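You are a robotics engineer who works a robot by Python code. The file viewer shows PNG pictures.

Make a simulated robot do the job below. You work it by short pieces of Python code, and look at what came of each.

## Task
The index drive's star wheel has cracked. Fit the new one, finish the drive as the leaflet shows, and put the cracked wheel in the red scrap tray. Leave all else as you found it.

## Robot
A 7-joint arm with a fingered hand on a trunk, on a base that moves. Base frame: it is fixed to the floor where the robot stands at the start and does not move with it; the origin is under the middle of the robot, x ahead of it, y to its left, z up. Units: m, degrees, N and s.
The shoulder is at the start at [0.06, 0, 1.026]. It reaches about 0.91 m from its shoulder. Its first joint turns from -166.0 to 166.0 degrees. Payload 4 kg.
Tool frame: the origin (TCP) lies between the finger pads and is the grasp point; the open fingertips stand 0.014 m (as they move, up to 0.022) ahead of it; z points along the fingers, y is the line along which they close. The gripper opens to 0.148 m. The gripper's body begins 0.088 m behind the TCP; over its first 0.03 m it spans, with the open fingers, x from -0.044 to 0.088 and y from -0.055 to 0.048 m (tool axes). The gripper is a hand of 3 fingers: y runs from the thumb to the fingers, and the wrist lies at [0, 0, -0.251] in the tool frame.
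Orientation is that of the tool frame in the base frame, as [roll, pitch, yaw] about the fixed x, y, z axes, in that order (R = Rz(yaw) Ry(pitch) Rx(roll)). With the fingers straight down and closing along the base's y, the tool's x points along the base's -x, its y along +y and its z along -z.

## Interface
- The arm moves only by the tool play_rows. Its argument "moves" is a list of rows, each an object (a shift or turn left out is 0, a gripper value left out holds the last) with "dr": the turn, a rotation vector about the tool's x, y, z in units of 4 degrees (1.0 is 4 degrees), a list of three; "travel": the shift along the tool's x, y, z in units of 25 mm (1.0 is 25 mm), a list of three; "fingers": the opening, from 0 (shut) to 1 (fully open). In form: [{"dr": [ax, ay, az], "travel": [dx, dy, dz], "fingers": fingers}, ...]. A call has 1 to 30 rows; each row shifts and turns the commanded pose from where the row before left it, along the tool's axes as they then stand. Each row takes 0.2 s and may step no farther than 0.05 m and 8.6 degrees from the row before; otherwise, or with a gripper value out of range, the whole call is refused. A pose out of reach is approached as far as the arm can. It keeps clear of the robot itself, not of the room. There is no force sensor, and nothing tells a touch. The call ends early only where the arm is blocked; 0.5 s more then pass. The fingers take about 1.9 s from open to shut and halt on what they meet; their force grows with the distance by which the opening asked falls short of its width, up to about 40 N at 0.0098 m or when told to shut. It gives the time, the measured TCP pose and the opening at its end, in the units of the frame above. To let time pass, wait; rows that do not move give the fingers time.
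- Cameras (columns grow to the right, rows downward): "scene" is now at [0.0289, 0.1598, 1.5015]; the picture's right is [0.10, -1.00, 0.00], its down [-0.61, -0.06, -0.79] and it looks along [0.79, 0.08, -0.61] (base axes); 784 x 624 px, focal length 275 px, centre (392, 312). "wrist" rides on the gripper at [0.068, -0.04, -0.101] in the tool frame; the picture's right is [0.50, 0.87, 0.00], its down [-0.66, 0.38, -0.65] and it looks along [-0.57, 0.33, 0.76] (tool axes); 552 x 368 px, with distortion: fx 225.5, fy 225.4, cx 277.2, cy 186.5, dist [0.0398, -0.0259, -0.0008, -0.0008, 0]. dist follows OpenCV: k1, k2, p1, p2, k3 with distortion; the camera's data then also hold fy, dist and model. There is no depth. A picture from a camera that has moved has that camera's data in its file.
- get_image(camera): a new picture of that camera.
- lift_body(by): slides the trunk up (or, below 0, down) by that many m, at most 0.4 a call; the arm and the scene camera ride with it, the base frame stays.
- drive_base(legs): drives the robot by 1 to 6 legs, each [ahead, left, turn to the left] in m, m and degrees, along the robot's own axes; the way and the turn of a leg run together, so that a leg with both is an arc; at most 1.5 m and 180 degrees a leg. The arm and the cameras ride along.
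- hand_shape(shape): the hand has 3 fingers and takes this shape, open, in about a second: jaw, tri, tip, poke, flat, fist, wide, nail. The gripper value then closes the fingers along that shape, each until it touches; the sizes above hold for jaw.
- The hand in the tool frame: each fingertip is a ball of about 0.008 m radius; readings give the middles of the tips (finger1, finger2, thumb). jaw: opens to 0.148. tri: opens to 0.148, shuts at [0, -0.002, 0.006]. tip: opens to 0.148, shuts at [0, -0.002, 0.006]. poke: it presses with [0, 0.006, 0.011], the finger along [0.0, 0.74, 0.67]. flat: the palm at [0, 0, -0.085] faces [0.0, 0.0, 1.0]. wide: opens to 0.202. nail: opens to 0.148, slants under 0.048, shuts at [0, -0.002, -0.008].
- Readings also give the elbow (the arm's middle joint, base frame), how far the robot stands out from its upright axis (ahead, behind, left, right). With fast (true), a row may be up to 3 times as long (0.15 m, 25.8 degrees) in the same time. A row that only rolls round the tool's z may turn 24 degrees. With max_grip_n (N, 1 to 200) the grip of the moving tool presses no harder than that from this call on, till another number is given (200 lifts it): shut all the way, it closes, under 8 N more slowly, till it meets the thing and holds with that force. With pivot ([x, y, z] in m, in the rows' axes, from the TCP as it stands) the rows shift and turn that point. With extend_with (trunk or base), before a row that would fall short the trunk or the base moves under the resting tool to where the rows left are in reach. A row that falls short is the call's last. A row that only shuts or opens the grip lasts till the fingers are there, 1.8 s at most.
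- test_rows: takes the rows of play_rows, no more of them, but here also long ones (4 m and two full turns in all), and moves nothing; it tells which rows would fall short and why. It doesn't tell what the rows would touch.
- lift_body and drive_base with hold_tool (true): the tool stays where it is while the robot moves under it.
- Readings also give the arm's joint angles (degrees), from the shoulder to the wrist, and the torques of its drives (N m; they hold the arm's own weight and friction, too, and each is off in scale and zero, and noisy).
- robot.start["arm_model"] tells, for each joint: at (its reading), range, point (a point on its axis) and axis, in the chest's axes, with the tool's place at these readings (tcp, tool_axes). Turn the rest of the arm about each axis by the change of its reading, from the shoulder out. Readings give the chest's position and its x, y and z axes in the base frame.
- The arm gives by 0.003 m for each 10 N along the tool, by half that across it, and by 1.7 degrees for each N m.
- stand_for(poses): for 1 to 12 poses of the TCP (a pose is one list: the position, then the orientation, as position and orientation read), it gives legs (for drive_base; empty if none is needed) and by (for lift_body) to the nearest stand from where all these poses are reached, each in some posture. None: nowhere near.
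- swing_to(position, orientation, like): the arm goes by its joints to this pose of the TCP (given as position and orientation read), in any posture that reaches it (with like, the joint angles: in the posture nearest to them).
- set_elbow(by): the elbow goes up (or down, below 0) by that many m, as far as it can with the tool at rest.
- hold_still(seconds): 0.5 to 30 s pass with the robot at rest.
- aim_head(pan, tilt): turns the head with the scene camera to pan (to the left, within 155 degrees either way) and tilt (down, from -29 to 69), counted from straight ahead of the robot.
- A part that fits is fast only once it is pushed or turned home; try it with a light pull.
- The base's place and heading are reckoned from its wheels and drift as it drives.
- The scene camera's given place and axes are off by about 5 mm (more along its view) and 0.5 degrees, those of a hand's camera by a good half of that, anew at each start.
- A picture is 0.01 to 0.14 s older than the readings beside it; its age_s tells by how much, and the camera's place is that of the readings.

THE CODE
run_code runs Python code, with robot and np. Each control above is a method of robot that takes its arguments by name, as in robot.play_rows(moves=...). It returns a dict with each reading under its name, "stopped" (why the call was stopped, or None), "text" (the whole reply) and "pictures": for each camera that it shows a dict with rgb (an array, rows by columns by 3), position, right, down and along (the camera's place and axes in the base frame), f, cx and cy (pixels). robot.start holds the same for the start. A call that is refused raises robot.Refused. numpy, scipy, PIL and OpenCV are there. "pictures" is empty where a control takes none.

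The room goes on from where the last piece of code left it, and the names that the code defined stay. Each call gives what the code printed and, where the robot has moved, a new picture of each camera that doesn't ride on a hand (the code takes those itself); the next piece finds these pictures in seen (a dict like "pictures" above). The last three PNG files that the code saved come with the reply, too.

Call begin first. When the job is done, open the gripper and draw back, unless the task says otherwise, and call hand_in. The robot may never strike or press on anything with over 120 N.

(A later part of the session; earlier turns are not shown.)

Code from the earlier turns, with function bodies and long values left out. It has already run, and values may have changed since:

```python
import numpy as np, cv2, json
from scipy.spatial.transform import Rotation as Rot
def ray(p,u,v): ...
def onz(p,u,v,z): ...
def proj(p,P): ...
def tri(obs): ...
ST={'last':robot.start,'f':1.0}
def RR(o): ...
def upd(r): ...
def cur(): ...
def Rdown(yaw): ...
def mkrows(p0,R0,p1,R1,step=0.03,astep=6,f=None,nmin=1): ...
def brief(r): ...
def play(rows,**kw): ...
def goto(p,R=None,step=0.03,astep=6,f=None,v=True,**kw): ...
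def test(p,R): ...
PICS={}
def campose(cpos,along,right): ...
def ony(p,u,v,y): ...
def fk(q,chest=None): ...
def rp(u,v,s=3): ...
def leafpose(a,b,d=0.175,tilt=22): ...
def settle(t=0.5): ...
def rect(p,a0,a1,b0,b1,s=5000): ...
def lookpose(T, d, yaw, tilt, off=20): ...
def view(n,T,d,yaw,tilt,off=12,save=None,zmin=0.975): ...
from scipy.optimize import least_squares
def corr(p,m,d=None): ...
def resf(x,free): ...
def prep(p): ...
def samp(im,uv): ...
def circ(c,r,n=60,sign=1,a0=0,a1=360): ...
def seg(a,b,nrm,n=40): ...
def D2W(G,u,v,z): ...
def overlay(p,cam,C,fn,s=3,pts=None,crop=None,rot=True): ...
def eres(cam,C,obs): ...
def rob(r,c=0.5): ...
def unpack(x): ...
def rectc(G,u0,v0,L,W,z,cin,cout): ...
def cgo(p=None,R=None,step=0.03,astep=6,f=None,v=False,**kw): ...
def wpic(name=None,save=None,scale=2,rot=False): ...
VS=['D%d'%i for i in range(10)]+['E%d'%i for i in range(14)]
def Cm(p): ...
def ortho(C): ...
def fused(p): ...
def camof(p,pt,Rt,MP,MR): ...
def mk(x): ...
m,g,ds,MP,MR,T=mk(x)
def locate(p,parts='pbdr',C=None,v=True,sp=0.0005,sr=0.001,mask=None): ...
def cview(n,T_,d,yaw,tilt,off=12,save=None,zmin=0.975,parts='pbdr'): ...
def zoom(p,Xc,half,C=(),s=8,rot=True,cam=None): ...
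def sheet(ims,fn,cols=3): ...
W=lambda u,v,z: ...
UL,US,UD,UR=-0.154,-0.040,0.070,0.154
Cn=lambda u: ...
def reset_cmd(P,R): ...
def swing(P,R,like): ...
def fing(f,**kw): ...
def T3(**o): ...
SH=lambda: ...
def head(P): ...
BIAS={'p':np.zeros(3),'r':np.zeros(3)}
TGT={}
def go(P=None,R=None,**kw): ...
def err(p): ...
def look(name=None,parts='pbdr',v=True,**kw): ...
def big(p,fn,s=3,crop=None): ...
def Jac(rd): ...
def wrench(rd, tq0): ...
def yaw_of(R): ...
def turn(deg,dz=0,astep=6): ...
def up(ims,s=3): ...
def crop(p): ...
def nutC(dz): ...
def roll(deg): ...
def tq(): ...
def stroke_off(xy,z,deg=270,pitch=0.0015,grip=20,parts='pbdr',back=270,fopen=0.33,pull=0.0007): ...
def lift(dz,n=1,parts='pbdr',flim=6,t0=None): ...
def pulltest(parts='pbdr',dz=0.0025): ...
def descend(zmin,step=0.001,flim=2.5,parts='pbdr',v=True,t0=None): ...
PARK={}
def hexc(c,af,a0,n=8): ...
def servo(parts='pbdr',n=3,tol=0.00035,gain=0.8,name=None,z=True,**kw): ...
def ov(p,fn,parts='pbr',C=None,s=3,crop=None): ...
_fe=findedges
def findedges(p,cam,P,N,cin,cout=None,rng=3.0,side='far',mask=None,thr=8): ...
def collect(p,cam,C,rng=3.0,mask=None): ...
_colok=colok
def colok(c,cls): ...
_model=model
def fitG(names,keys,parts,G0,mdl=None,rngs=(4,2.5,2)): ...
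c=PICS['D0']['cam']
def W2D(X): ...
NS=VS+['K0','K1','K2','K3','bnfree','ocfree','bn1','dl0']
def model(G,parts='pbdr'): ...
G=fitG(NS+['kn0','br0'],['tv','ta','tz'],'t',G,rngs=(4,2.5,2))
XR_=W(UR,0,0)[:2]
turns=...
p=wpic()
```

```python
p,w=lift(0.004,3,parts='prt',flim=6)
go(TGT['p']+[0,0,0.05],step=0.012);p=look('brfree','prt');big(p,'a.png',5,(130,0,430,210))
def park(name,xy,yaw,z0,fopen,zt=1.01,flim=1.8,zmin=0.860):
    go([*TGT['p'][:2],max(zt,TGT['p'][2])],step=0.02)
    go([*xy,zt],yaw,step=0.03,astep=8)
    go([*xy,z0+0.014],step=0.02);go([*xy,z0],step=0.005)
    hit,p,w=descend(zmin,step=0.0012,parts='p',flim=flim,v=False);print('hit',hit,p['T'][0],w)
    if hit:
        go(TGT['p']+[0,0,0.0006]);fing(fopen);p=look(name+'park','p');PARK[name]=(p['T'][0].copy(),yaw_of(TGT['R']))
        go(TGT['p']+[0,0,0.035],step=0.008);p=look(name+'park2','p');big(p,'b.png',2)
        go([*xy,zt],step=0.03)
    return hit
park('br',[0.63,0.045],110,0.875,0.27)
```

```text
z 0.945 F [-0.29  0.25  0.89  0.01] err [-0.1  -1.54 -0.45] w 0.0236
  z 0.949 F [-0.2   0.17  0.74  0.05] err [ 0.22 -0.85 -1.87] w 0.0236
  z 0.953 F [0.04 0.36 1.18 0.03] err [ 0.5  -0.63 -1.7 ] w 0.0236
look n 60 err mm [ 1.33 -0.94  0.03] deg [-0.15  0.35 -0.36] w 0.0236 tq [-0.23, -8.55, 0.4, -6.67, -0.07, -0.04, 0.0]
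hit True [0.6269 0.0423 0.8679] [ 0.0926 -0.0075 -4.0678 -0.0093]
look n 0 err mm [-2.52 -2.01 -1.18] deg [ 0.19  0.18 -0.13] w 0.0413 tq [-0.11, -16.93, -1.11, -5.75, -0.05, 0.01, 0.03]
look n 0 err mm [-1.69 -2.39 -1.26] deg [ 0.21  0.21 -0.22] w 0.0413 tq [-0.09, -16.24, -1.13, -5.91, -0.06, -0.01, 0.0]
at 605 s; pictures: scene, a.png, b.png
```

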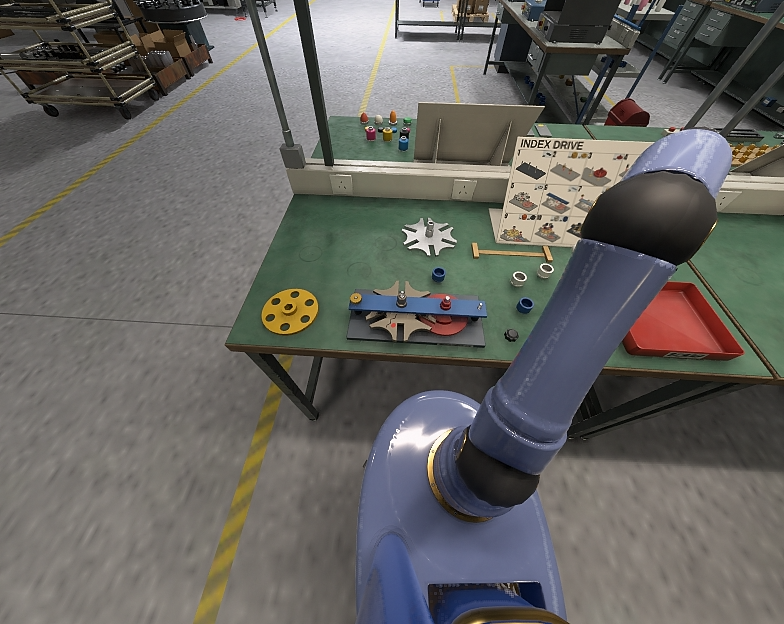

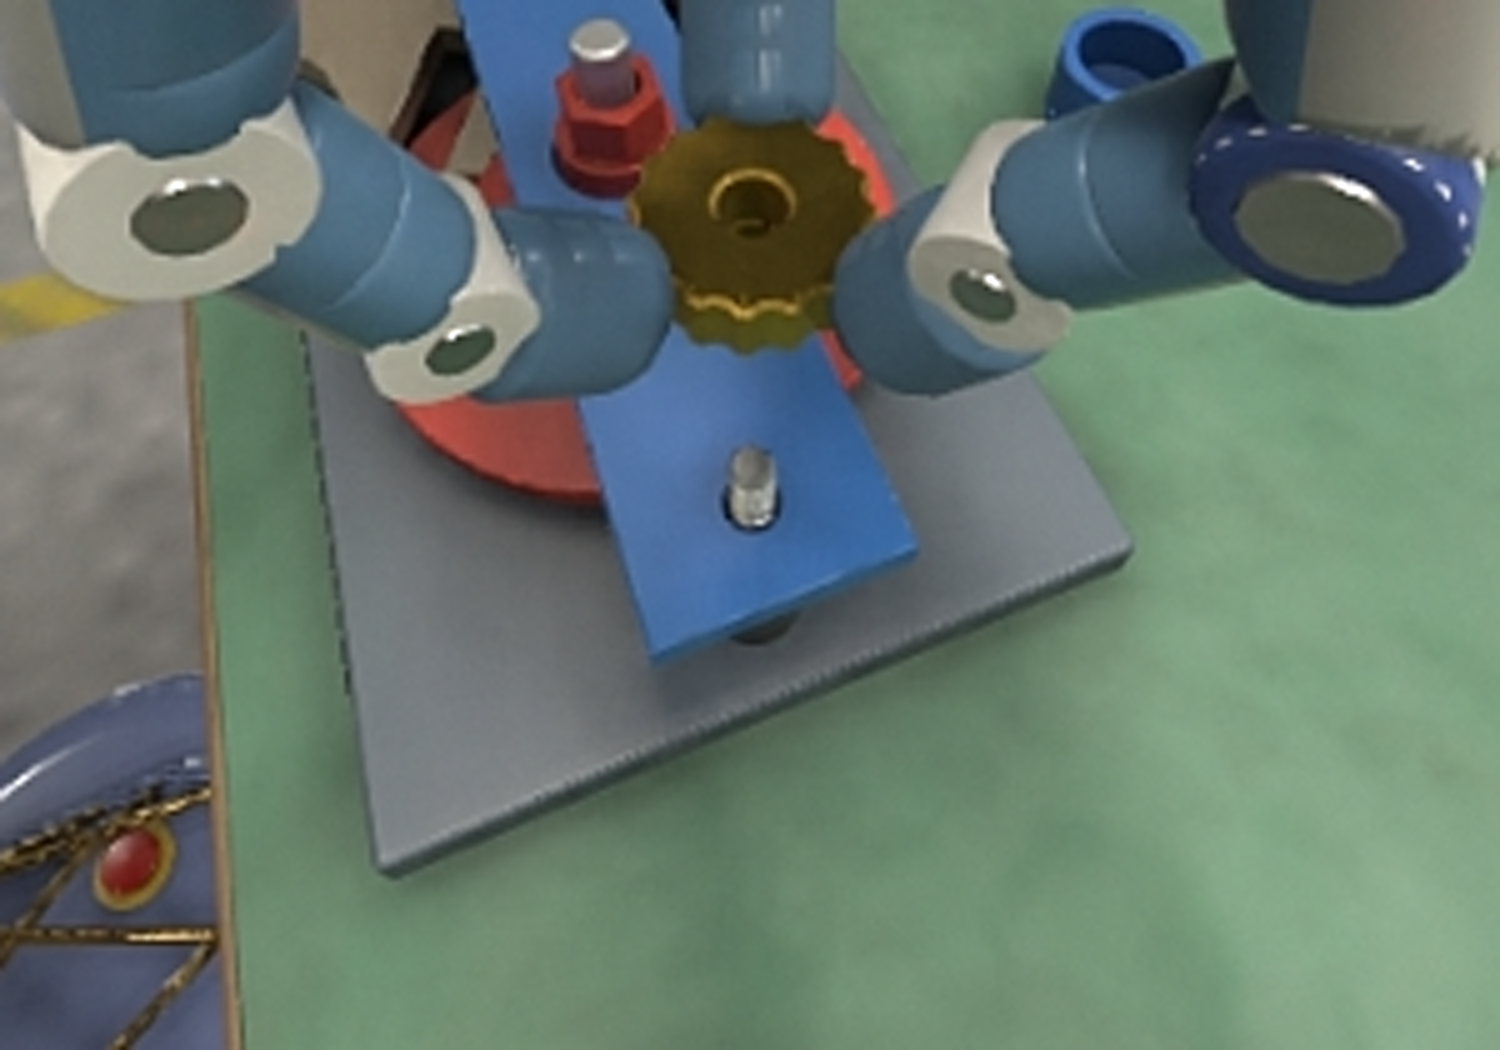

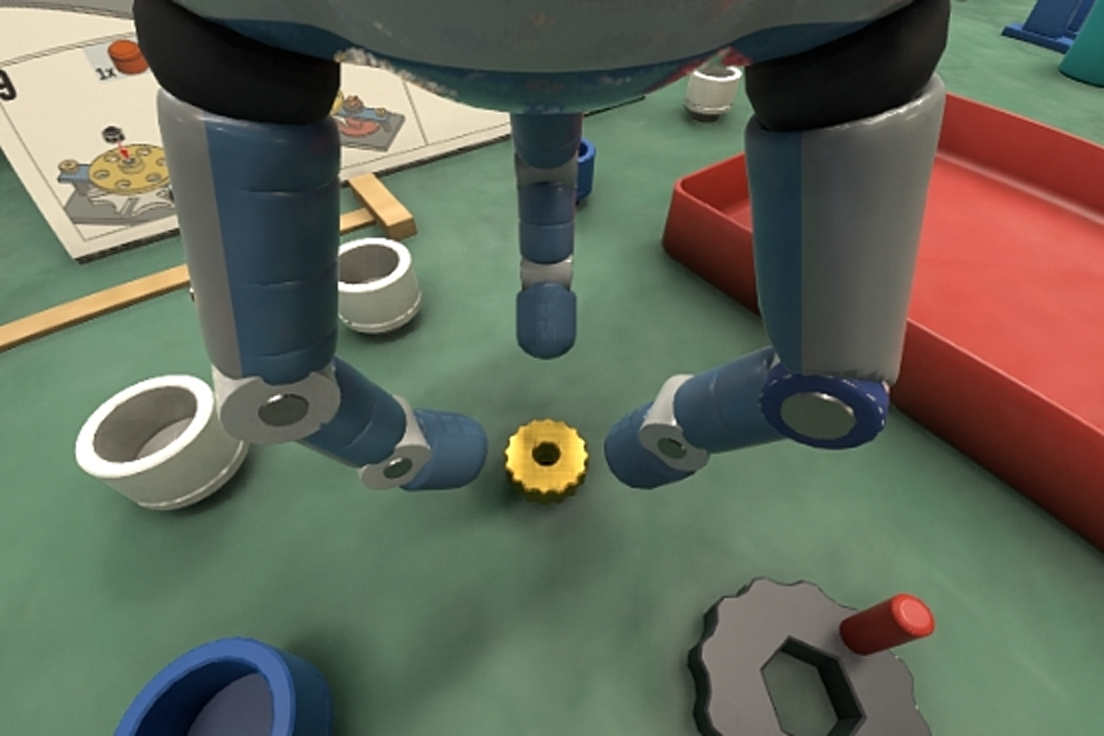

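```python
go(W(UL,0,1.02),80,step=0.03,f=0.31,astep=8);go(W(UL,0,0.97),-12,step=0.02,astep=8);p=servo('pbrt',n=3)
go(W(UL,0,0.935),step=0.008);p=servo('pbrt',n=2);t0=tq()
go(W(UL,0,0.9305));p=look('bl0','pbrt');print(wrench(ST['last'],t0),ST['last']['joint angles']);ST['t0']=t0
big(p,'a.png',5,(130,20,430,230))
fing(0,max_grip_n=35);p=look('bl1','pbrt');print(wrench(ST['last'],t0),ST['last']['fingertips'])
ims=[crop(p)]
for d in(1.5,1.5,2,5,35):
    turn(d,astep=3);p=look(parts='pbrt',v=False);print(wrench(ST['last'],t0));ims.append(crop(p))
sheet(up(ims),'b.png')
```

```text
look n 130 err mm [ 3.39 -0.91 -1.74] deg [-0.19  0.2  -0.36] w 0.0474 tq [0.06, -12.99, -0.08, -6.16, -0.03, -0.02, -0.02]
look n 140 err mm [ 0.49 -0.71 -0.98] deg [-0.19  0.22 -0.36] w 0.0474 tq [-0.22, -12.76, -0.19, -6.38, -0.01, 0.01, -0.02]
look n 162 err mm [ 0.14  0.15 -0.14] deg [ 0.11 -0.15  0.04] w 0.0474 tq [-0.17, -12.79, 0.07, -6.23, -0.02, -0.03, 0.01]
look n 105 err mm [-0.08 -0.33  0.12] deg [ 0.13 -0.17  0.07] w 0.0474 tq [-0.31, -13.34, -0.32, -6.04, -0.03, -0.03, 0.02]
look n 110 err mm [-0.08  0.23 -0.05] deg [ 0.12 -0.16  0.08] w 0.0474 tq [-0.17, -13.45, -0.21, -5.88, -0.04, -0.05, 0.02]
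[ 0.0105 -0.0488 -0.1483 -0.0005] [-42.5, 20.4, -12.5, 103.3, 5.2, 56.6, 129.7]
look n 106 err mm [ 0.03 -0.31 -0.57] deg [ 0.14 -0.08  0.04] w 0.0275 tq [-0.32, -14.5, -0.14, -7.04, 0.09, -0.33, -0.02]
[0.7786 0.9473 2.1144 0.0262] [[0.016, 0.0094, 0.0044], [-0.016, 0.0102, 0.0051], [-0.0008, -0.0197, 0.005]]
[0.1195 0.9472 2.4305 0.036 ]
[-0.4432  0.9488  2.2696  0.0229]
[-0.4571  0.5442  2.5677  0.0532]
[-2.1449  0.9339  1.666   0.0537]
[-2.7776 -0.2191  2.5694  0.0606]
at 627 s; pictures: scene, a.png, b.png
```

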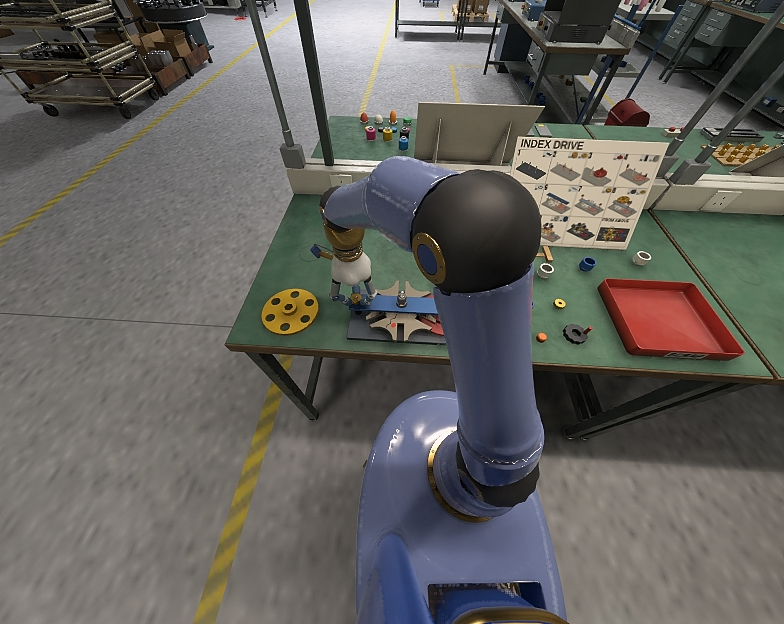

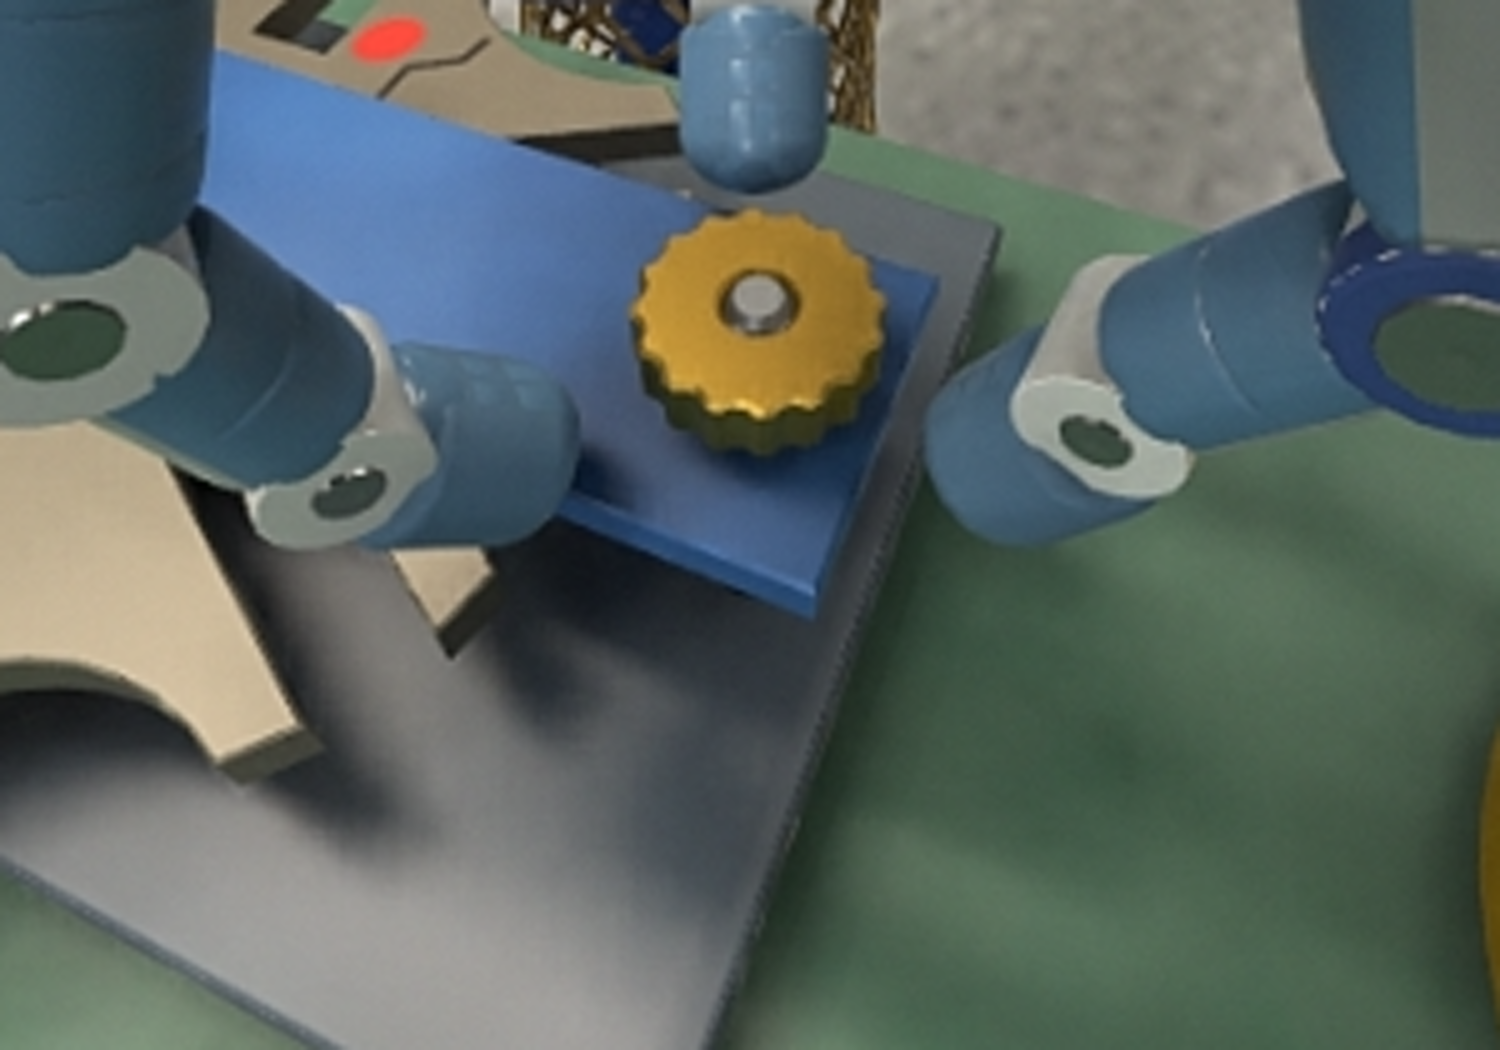

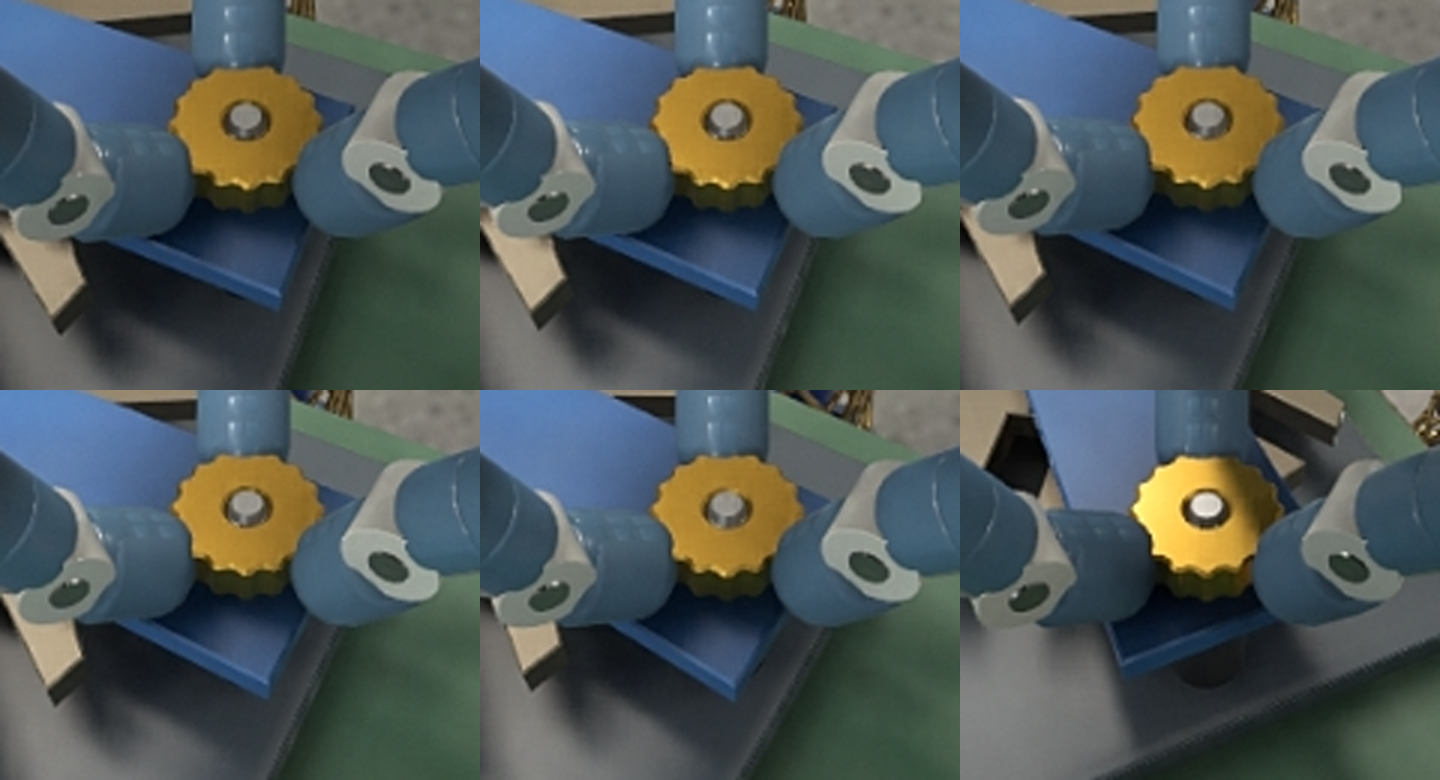

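```python
turn(225,dz=225/360*0.0015,astep=8);turns=0.75
XL_=W(UL,0,0)[:2];free=False
for k in range(6):
    fing(0.3)
    w,ims=stroke_off(XL_,0.931+turns*0.0015,back=270,parts='prt',grip=18,pull=0.0003);turns+=0.75
    print('turns',turns)
    if turns>3.5 and pulltest('prt'): free=True;break
if free:
    p,w=lift(0.004,3,parts='prt',flim=6)
    go(TGT['p']+[0,0,0.05],step=0.012);p=look('blfree','prt');big(p,'a.png',5,(130,0,430,210))
    park('bl',[0.70,0.685],130,0.875,0.27)
```

```text
look n 70 err mm [ 0.07  0.45 -0.44] deg [0.32 0.06 0.06] w 0.046 tq [0.0, -13.07, -0.34, -6.11, -0.01, -0.05, 0.02]
look n 68 err mm [-0.01  0.4  -0.52] deg [0.32 0.05 0.06] w 0.046 tq [-0.13, -13.23, -0.35, -6.08, -0.04, -0.05, 0.03]
  yaw 78 F [ 0.08 -2.96  5.52  0.08] err [ 0.55  0.56 -0.7 ] w 0.0267
  yaw 168 F [ 2.7  -2.36  2.23  0.09] err [ 0.01  0.72 -2.2 ] w 0.0264
  yaw -102 F [-0.53  1.7   2.94  0.13] err [ 0.07 -0.09 -1.2 ] w 0.0264
turns 1.5
look n 68 err mm [-0.27 -0.22  0.13] deg [0.19 0.01 0.04] w 0.0445 tq [-0.2, -13.18, -0.44, -6.0, -0.04, -0.03, 0.0]
  yaw 78 F [-0.12 -2.71  2.48  0.05] err [ 0.54  0.25 -0.19] w 0.0235
  yaw 168 F [-0.09 -2.7   2.75  0.07] err [-1.21  0.18  0.68] w 0.0234
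  yaw -102 F [ 1.55 -2.18 -0.12  0.13] err [-0.29  0.35 -0.75] w 0.0237
turns 2.25
look n 62 err mm [ 0.21  0.59 -0.11] deg [-0.15  0.01 -0.04] w 0.0445 tq [-0.23, -13.2, -0.26, -6.05, -0.05, -0.04, 0.0]
look n 60 err mm [ 0.24 -0.6  -0.31] deg [-0.12  0.   -0.07] w 0.0445 tq [-0.06, -13.28, -0.18, -6.07, -0.05, -0.03, 0.0]
  yaw 78 F [-3.46 -4.99  1.38  0.04] err [ 0.78  0.55 -0.81] w 0.0245
  yaw 168 F [-0.45 -4.28  2.38  0.08] err [ 0.21  1.01 -2.06] w 0.0244
  yaw -102 F [ 1.65 -0.94  2.01  0.13] err [-0.66  0.69 -1.38] w 0.0243
turns 3.0
look n 61 err mm [ 0.27 -0.02 -0.5 ] deg [-0.11 -0.3   0.  ] w 0.0452 tq [-0.05, -13.16, -0.4, -6.0, -0.01, -0.05, 0.03]
look n 65 err mm [ 0.2  -0.05 -0.53] deg [-0.11 -0.31  0.01] w 0.0452 tq [-0.18, -13.16, -0.19, -6.06, -0.02, -0.07, 0.0]
  yaw 78 F [-2.84 -5.32  4.25  0.04] err [ 0.39  1.35 -0.76] w 0.0258
  yaw 168 F [ 1.61 -2.56  3.04  0.08] err [-0.02  0.15 -1.23] w 0.0269
  yaw -102 F [-0.69 -0.14  1.9   0.1 ] err [-0.41  0.11 -1.12] w 0.0261
turns 3.75
  pull: rose 0.37 F [0.01 0.67 8.31 0.09] held
look n 64 err mm [-0.39 -0.94 -0.82] deg [ 0.05  0.18 -0.12] w 0.0453 tq [-0.12, -13.12, -0.34, -6.17, -0.03, -0.05, 0.01]
look n 66 err mm [-0.45 -0.35 -0.26] deg [-0.01  0.19 -0.08] w 0.0453 tq [-0.17, -13.13, -0.26, -5.98, -0.03, -0.03, 0.03]
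  yaw 78 F [-2.08  0.14  4.85  0.03] err [ 0.22  0.58 -0.23] w 0.0256
  yaw 168 F [-0.62  0.02  1.05  0.05] err [-0.03  0.36 -0.02] w 0.0257
  yaw -102 F [-0.04  0.61  1.1   0.09] err [ 0.02  0.64 -0.59] w 0.0254
turns 4.5
  pull: rose 2.12 F [-0.49  0.78  0.78  0.12] FREE
  z 0.9446 F [-0.58  0.94  0.45  0.11] err [ 0.14  0.7  -0.72] w 0.0254
  z 0.9486 F [-0.67  0.87  0.51  0.1 ] err [-0.05  0.37 -0.62] w 0.0254
  z 0.9526 F [-0.68  0.95  0.73  0.11] err [ 0.09  0.55 -1.12] w 0.0252
look n 77 err mm [-0.34  0.95 -0.82] deg [ 0.07 -0.07 -0.03] w 0.0256 tq [-0.32, -11.6, 1.91, -6.28, -0.07, -0.02, -0.01]
hit True [0.7015 0.6843 0.8668] [ 0.4183  0.7086 -2.9345  0.0301]
look n 18 err mm [ 1.14 -1.81 -0.4 ] deg [ 0.05 -0.29 -0.09] w 0.0398 tq [-0.1, -19.21, 1.23, -6.11, 0.01, 0.01, 0.03]
look n 21 err mm [ 0.99 -1.36 -1.9 ] deg [ 0.08 -0.28 -0.11] w 0.0398 tq [-0.16, -18.78, 1.22, -6.45, -0.04, 0.02, 0.01]
at 754 s; pictures: scene, a.png, b.png
```

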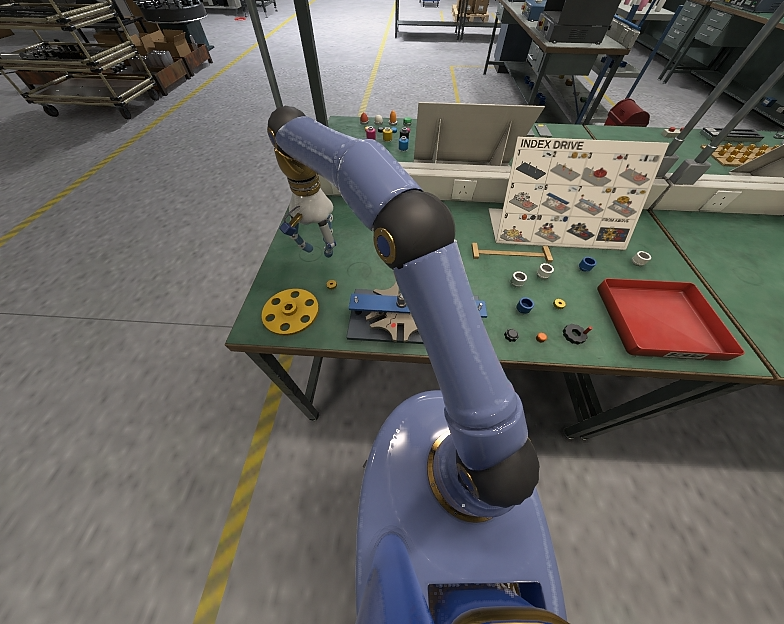

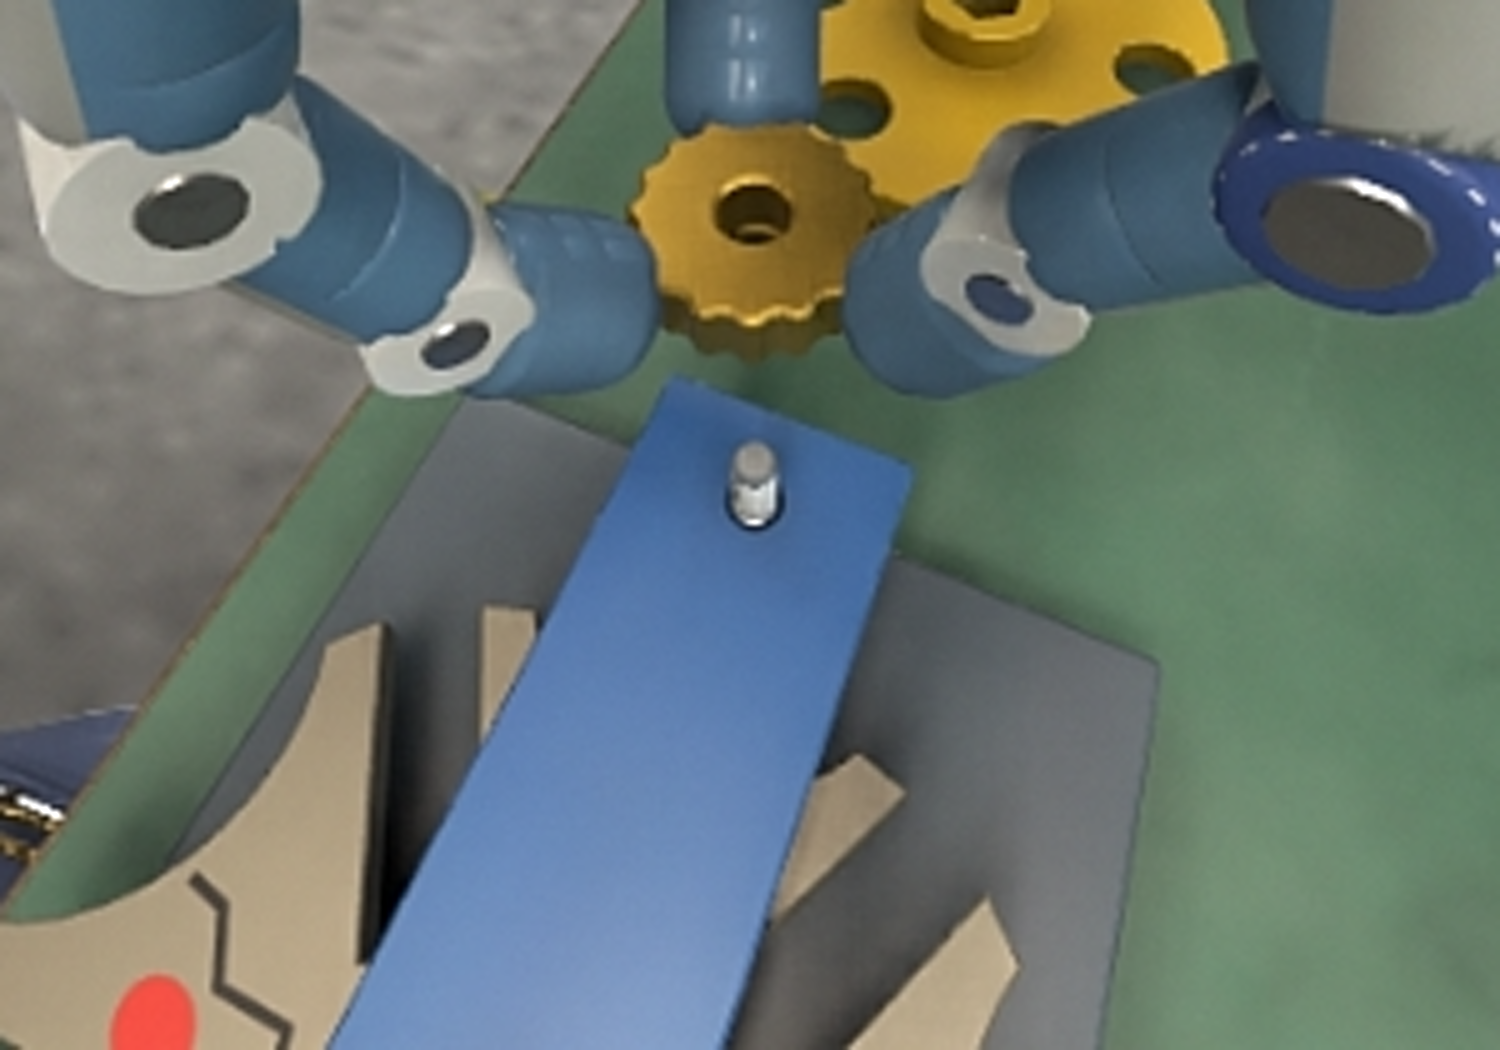

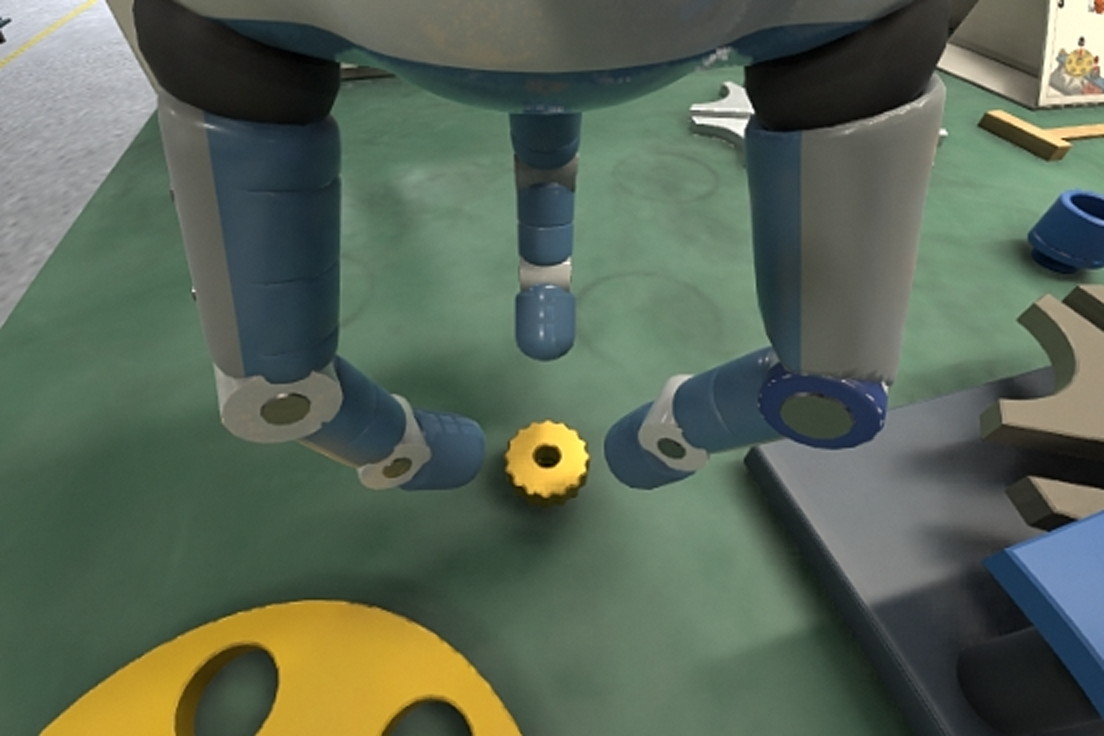

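```python
go(W(0,0,1.06),150,f=1.0,step=0.03,astep=8)
r=upd(robot.hand_shape(shape='wide'))
go(W(0,-0.02,1.04),150);p=look('H0','pbr');big(p,'a.png')
go(W(0,0.0,1.04),60,astep=8);p=look('H1','pbr')
print('fused-located',[(fused(PICS[n])[0]-PICS[n]['T'][0])*1e3 for n in('H0','H1')])
c=PICS['D7']['cam']
for uv in[(1156,680),(1160,730),(1165,630)]:
    o,d=ray(c,*rp(*uv));print([np.round(o+d*(y-o[1])/d[1],3).tolist() for y in(0.40,0.364,0.33)])
def drive(legs):
    r=upd(robot.drive_base(legs=legs));print(r['robot x, y, heading'],r['stopped']);
    settle();P,R=cur();reset_cmd(P,R);TGT['p'],TGT['R']=P,R;BIAS['p']=np.zeros(3);BIAS['r']=np.zeros(3);return r
go(W(0,0.0,1.08),110,astep=8)
r=drive([[0.015,-0.095,0]])
```

```text
look n 197 err mm [-1.67  1.02  0.24] deg [-0.23 -0.11 -0.25] w 0.2009 tq [-0.19, -7.65, 0.33, -6.69, -0.04, 0.04, 0.0]
look n 298 err mm [-2.2   0.67 -0.42] deg [-0.13 -0.34 -0.26] w 0.2009 tq [-0.16, -8.94, 0.45, -6.69, -0.02, 0.01, -0.02]
fused-located [array([-0.6083,  0.202 ,  0.1274]), array([-0.1077, -0.8264,  0.11  ])]
[[0.422, 0.4, 0.84], [0.398, 0.364, 0.805], [0.375, 0.33, 0.772]]
[[0.409, 0.4, 0.802], [0.384, 0.364, 0.762], [0.36, 0.33, 0.724]]
[[0.426, 0.4, 0.875], [0.403, 0.364, 0.844], [0.381, 0.33, 0.816]]
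[0.1781, 0.2652, -0.3] None
at 765 s; pictures: scene, a.png
```

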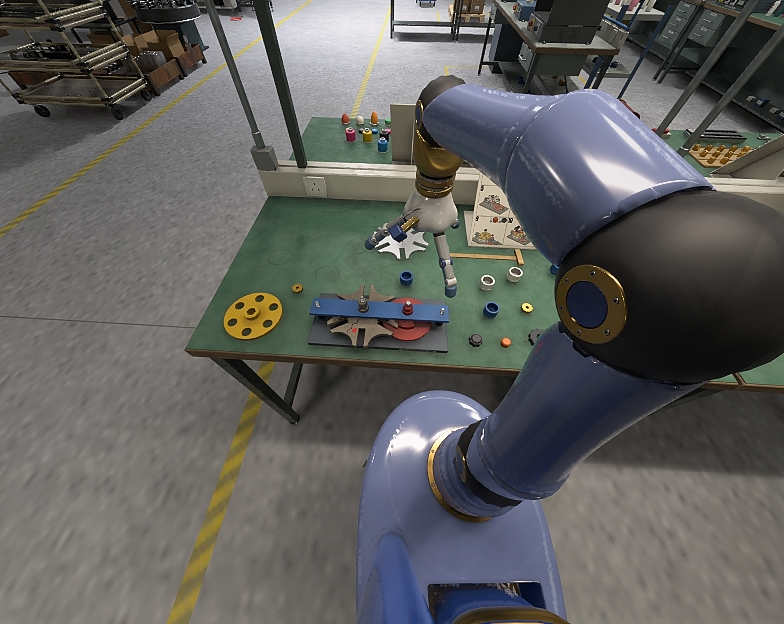

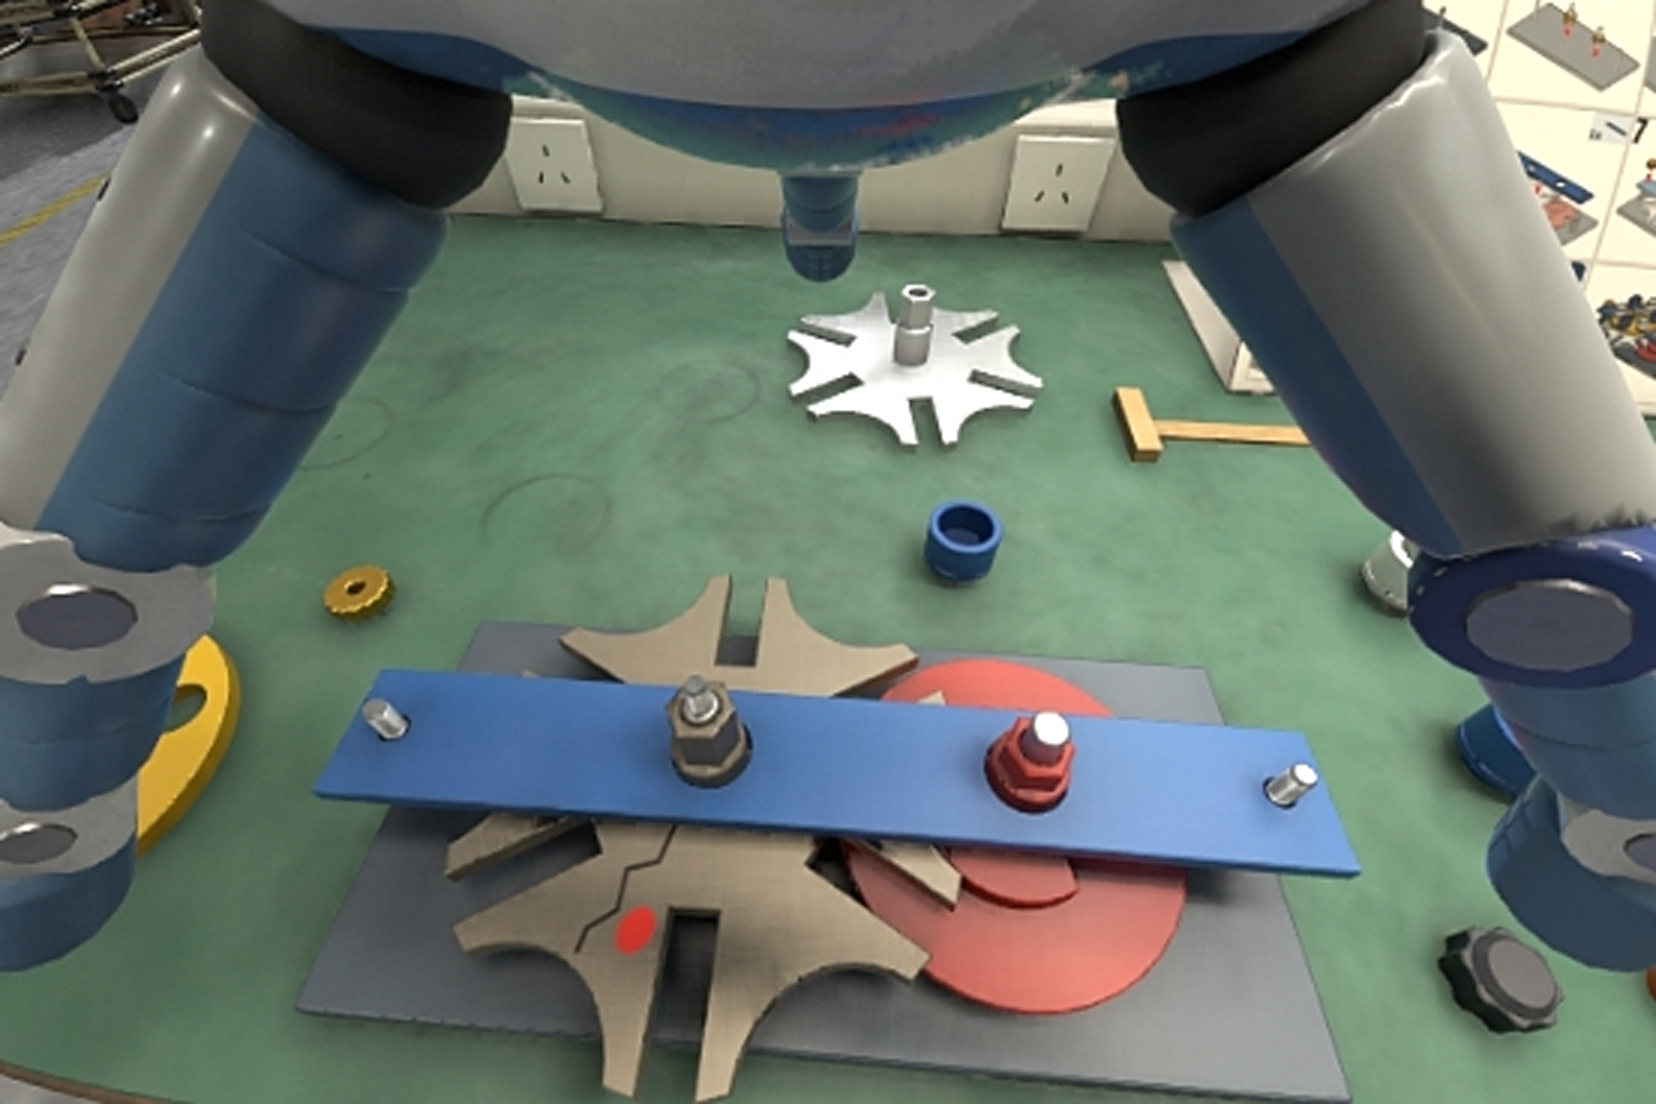

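```python
def register(names,parts,keys=('cx','cy','yaw'),rngs=(8,5,2.5,2),mdl=None,G0=None):
    mdl=mdl or model;g=dict(G0 or G);sc=np.array([1 if k in('yaw','ha','sa') else 1e-3 for k in keys]);nk=len(keys)
    FU={n:fused(PICS[n]) for n in names}
    x=np.concatenate([np.array([g[k] for k in keys])/sc,np.zeros(6*len(names))])
    def mk(x):
        gg={**g,**dict(zip(keys,x[:nk]*sc))};ds=x[nk:].reshape(-1,6)*1e-3
        T={n:(FU[n][0]+ds[i,:3],Rot.from_rotvec(ds[i,3:])*FU[n][1]) for i,n in enumerate(names)}
        return gg,ds,T
    for rng in rngs:
        gg,ds,T=mk(x);C=mdl(gg,parts);obs={n:collect(PICS[n],camof(PICS[n],*T[n],MP,MR),C,rng) for n in names}
        def f(x):
            gg,ds,T=mk(x);C=mdl(gg,parts)
            return np.concatenate([(ds/np.array([0.00045]*3+[0.001]*3)).ravel()]+[rob(eres(camof(PICS[n],*T[n],MP,MR),C,obs[n]),0.5 if rng<3 else 2)/0.4 for n in names])
        s=least_squares(f,x,max_nfev=8);x=s.x
    gg,ds,T=mk(x)
    for n in names: PICS[n]['T']=T[n];PICS[n]['cam']=camof(PICS[n],*T[n],MP,MR);PICS[n]['obs']=obs[n]
    print({k:(round(float(gg[k]),5),round(float(gg[k]-g[k]),5)) for k in keys},'n',len(s.fun),'med',round(np.median(np.abs(s.fun))*0.4,3),'ds',(ds*1e3).std(0).round(2),(ds*1e3).mean(0).round(2))
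    return gg
def regviews(tag,parts,yaws=(150,105,60,15,195,150),z=1.04):
    names=[]
    for i,y in enumerate(yaws):
        go(W([0,0.05,0,-0.05,0,-0.04][i],[0,0,0.0,0.02,0,-0.03][i],z+(0.05 if i==5 else 0)),y,astep=8);settle();wpic(tag+str(i));names.append(tag+str(i))
    return names
Gold=dict(G)
nm=regviews('R','pr')
G=register(nm,'pr')
def xform(X,Ga,Gb):
    o=D2W(Ga,0,0,0);d=np.array(X)-o
    return D2W(Gb,d@(D2W(Ga,1,0,0)-o),d@(D2W(Ga,0,1,0)-o),X[2])
PARK={k:(xform(v[0],Gold,G),v[1]+G['yaw']-Gold['yaw']) for k,v in PARK.items()}
G=fitG(nm,['bu','bv'],'b',G)
HY=G['yaw']-90
ov(PICS['R2'],'a.png','pbr')
```

```text
!! time: 778.1
position: [0.5956, 0.4589, 1.0401]
orientation: [-179.9, 0.0, -113.0]
grip_width: 0.2009
shape: wide
fingertips: [[0.0959, 0.0547, -0.0121], [-0.0957, 0.0547, -0.0117], [-0.0005, -0.1091, -0.0139]]
joint angles: [-79.7, 73.1, -120.2, 99.8, 66.0, 115.0, 172.8]
joint torques: [0.2, -14.42, -5.98, -2.21, -0.11, 0.02, 0.03]
elbow: [0.3266, 0.5748, 1.1404]
out of reach, approached as far as the arm can: row 17 (row 17: joint 6, 7 at its end (1 is at the shoulder); short by 0.001 m and 5.0 degrees)
joints allow a turn about the tool's z of: [0.0, -360.0]
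trunk travel left (down, up): [-0.46, 0.13]
robot x, y, heading: [0.178, 0.2656, -0.3]
stands out: [0.525, 0.342, 0.378, 0.305]
chest position: [0.1818, 0.2679, 1.0261]
chest axes: [[1.0, -0.002, 0.0001], [0.002, 1.0, -0.0001], [-0.0001, 0.0001, 1.0]]
head pan, tilt: [0.0, 55.0]
!! time: 778.9
position: [0.595, 0.4567, 1.0407]
orientation: [179.9, 0.0, -113.0]
grip_width: 0.2009
shape: wide
fingertips: [[0.0959, 0.0547, -0.0121], [-0.0957, 0.0547, -0.0117], [-0.0005, -0.1091, -0.0139]]
joint angles: [-79.5, 72.9, -120.0, 99.8, 65.8, 114.9, 172.6]
joint torques: [-0.03, -14.89, -5.97, -1.99, -0.09, -0.04, -0.01]
elbow: [0.3296, 0.5727, 1.1421]
out of reach, approached as far as the arm can: row 1 (row 1: joint 6, 7 at its end (1 is at the shoulder); short by 0.005 m and 7.0 degrees)
joints allow a turn about the tool's z of: [0.0, -360.0]
trunk travel left (down, up): [-0.46, 0.13]
robot x, y, heading: [0.1781, 0.2656, -0.3]
stands out: [0.525, 0.342, 0.378, 0.305]
chest position: [0.182, 0.268, 1.026]
chest axes: [[1.0, -0.0021, -0.0001], [0.0021, 1.0, -0.0001], [0.0001, 0.0001, 1.0]]
head pan, tilt: [0.0, 55.0]
{'cx': (0.58902, 0.00016), 'cy': (0.445, 0.00011), 'yaw': (-4.265, -0.02151)} n 774 med 0.152 ds [0.45 0.24 0.52 0.51 0.5  0.87] [ 0.    0.   -0.29 -0.64 -0.18 -0.03]
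{'bu': (np.float64(0.00049), np.float64(0.09)), 'bv': (np.float64(-6e-05), np.float64(0.03))} n 565 med 0.22095158590423317
at 779 s; pictures: scene, a.png
```

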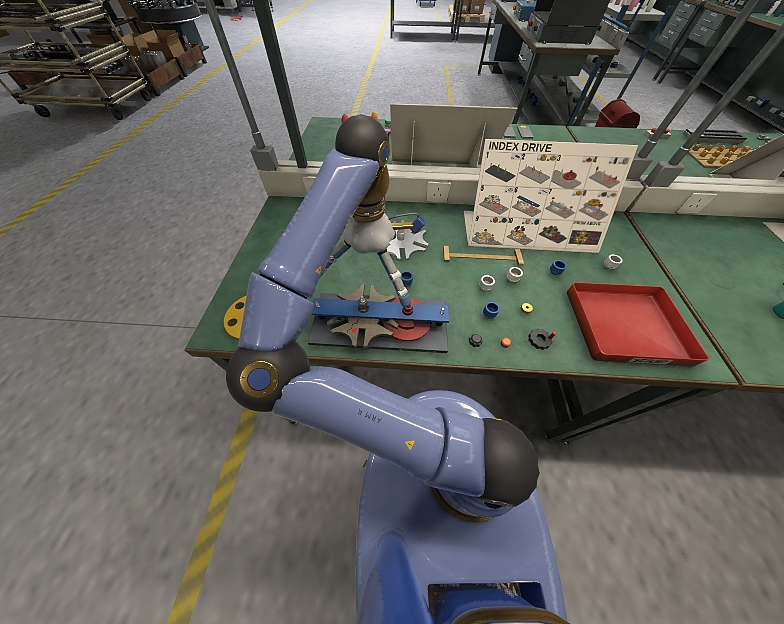

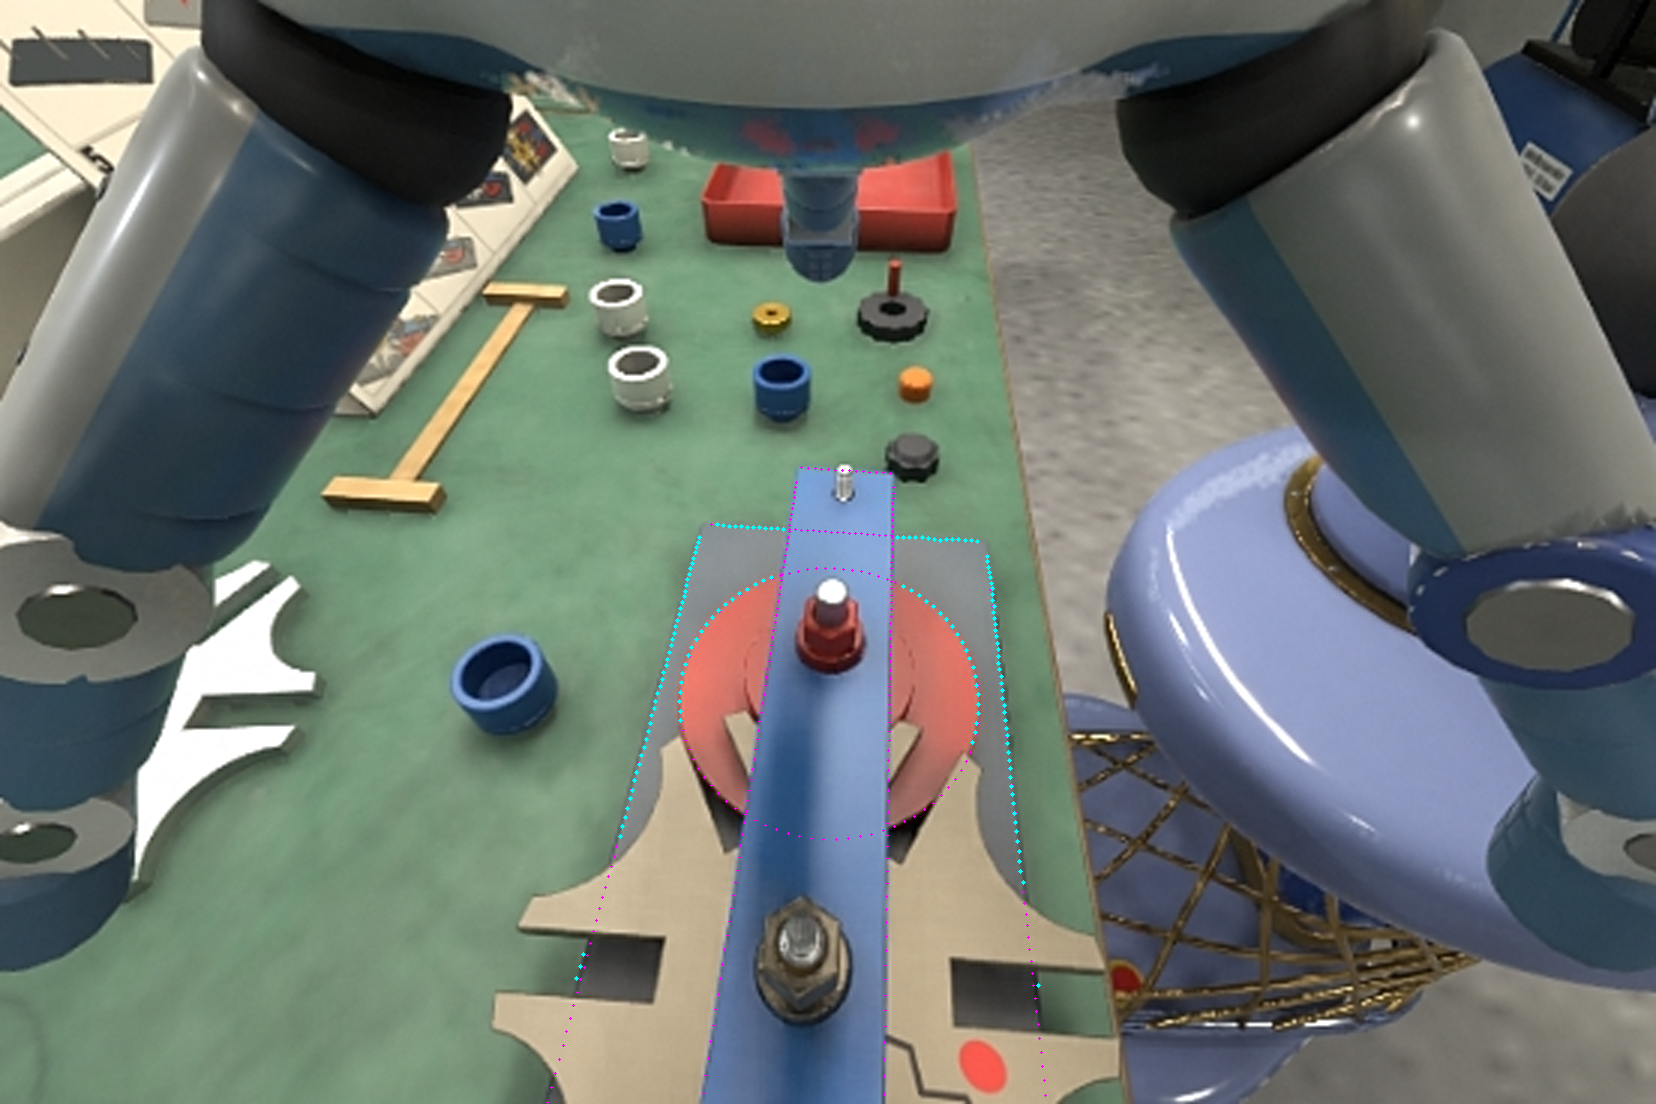

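```python
P,R=cur();reset_cmd(P,R);TGT['p'],TGT['R']=P,R
go(P+[0,0,0.04],Rdown(-60),astep=8);go(None,Rdown(20),astep=8);go(None,Rdown(100),astep=8)
r=upd(robot.set_elbow(by=0.3));brief(r)
swing(W(0,0,1.08),Rdown(100),[-25,3,0,100,0,77,15]);TGT['p'],TGT['R']=W(0,0,1.08),Rdown(100)
def go(P=None,R=None,**kw):
    P=TGT['p'] if P is None else np.array(P,float);R=TGT['R'] if R is None else R
    if not isinstance(R,Rot): R=Rdown(R)
    dy=np.degrees((R*TGT['R'].inv()).as_rotvec()[2])
    q7=ST['last']['joint angles'][6]-dy+head(P)-head(TGT['p'])
    if abs(q7)>152 and abs(q7)>abs(ST['last']['joint angles'][6]): raise RuntimeError('q7 would be %.0f'%q7)
    TGT['p'],TGT['R']=P,R
    return cgo(P-BIAS['p'],Rot.from_rotvec(-BIAS['r'])*R,**kw)
nm=['R0','R1','R2','R3']
go(W(0,0,1.04),150,astep=8);go(None,195,astep=8);settle();wpic('R4');go(W(-0.04,-0.03,1.09),150,astep=8);settle();wpic('R5')
G=register(nm+['R4','R5'],'pr');HY=G['yaw']-90
print(ST['last']['joint angles'],ST['last']['elbow'])
```

```text
t 786.7 p [0.5943, 0.4561, 1.08] o [179.8, -0.1, 99.6] w 0.2009 q [-82.0, 12.3, -62.9, 94.3, 11.1, 80.0, 8.0] stop None
t 788.6 p [0.5885, 0.4443, 1.08] o [179.9, 0.1, 100.0] w 0.2009 q [-30.7, 4.9, -3.7, 96.3, 0.2, 78.7, 16.9] stop None
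{'cx': (0.58884, -0.00018), 'cy': (0.44489, -0.00011), 'yaw': (-4.21254, 0.05245)} n 806 med 0.135 ds [0.4  0.31 0.46 0.5  0.37 1.  ] [ 0.    0.   -0.13 -0.56 -0.21 -0.05]
[-30.8, 4.6, 3.9, 94.9, -0.3, 80.5, -25.5] [0.2979, 0.3035, 1.3574]
at 795 s; pictures: scene
```

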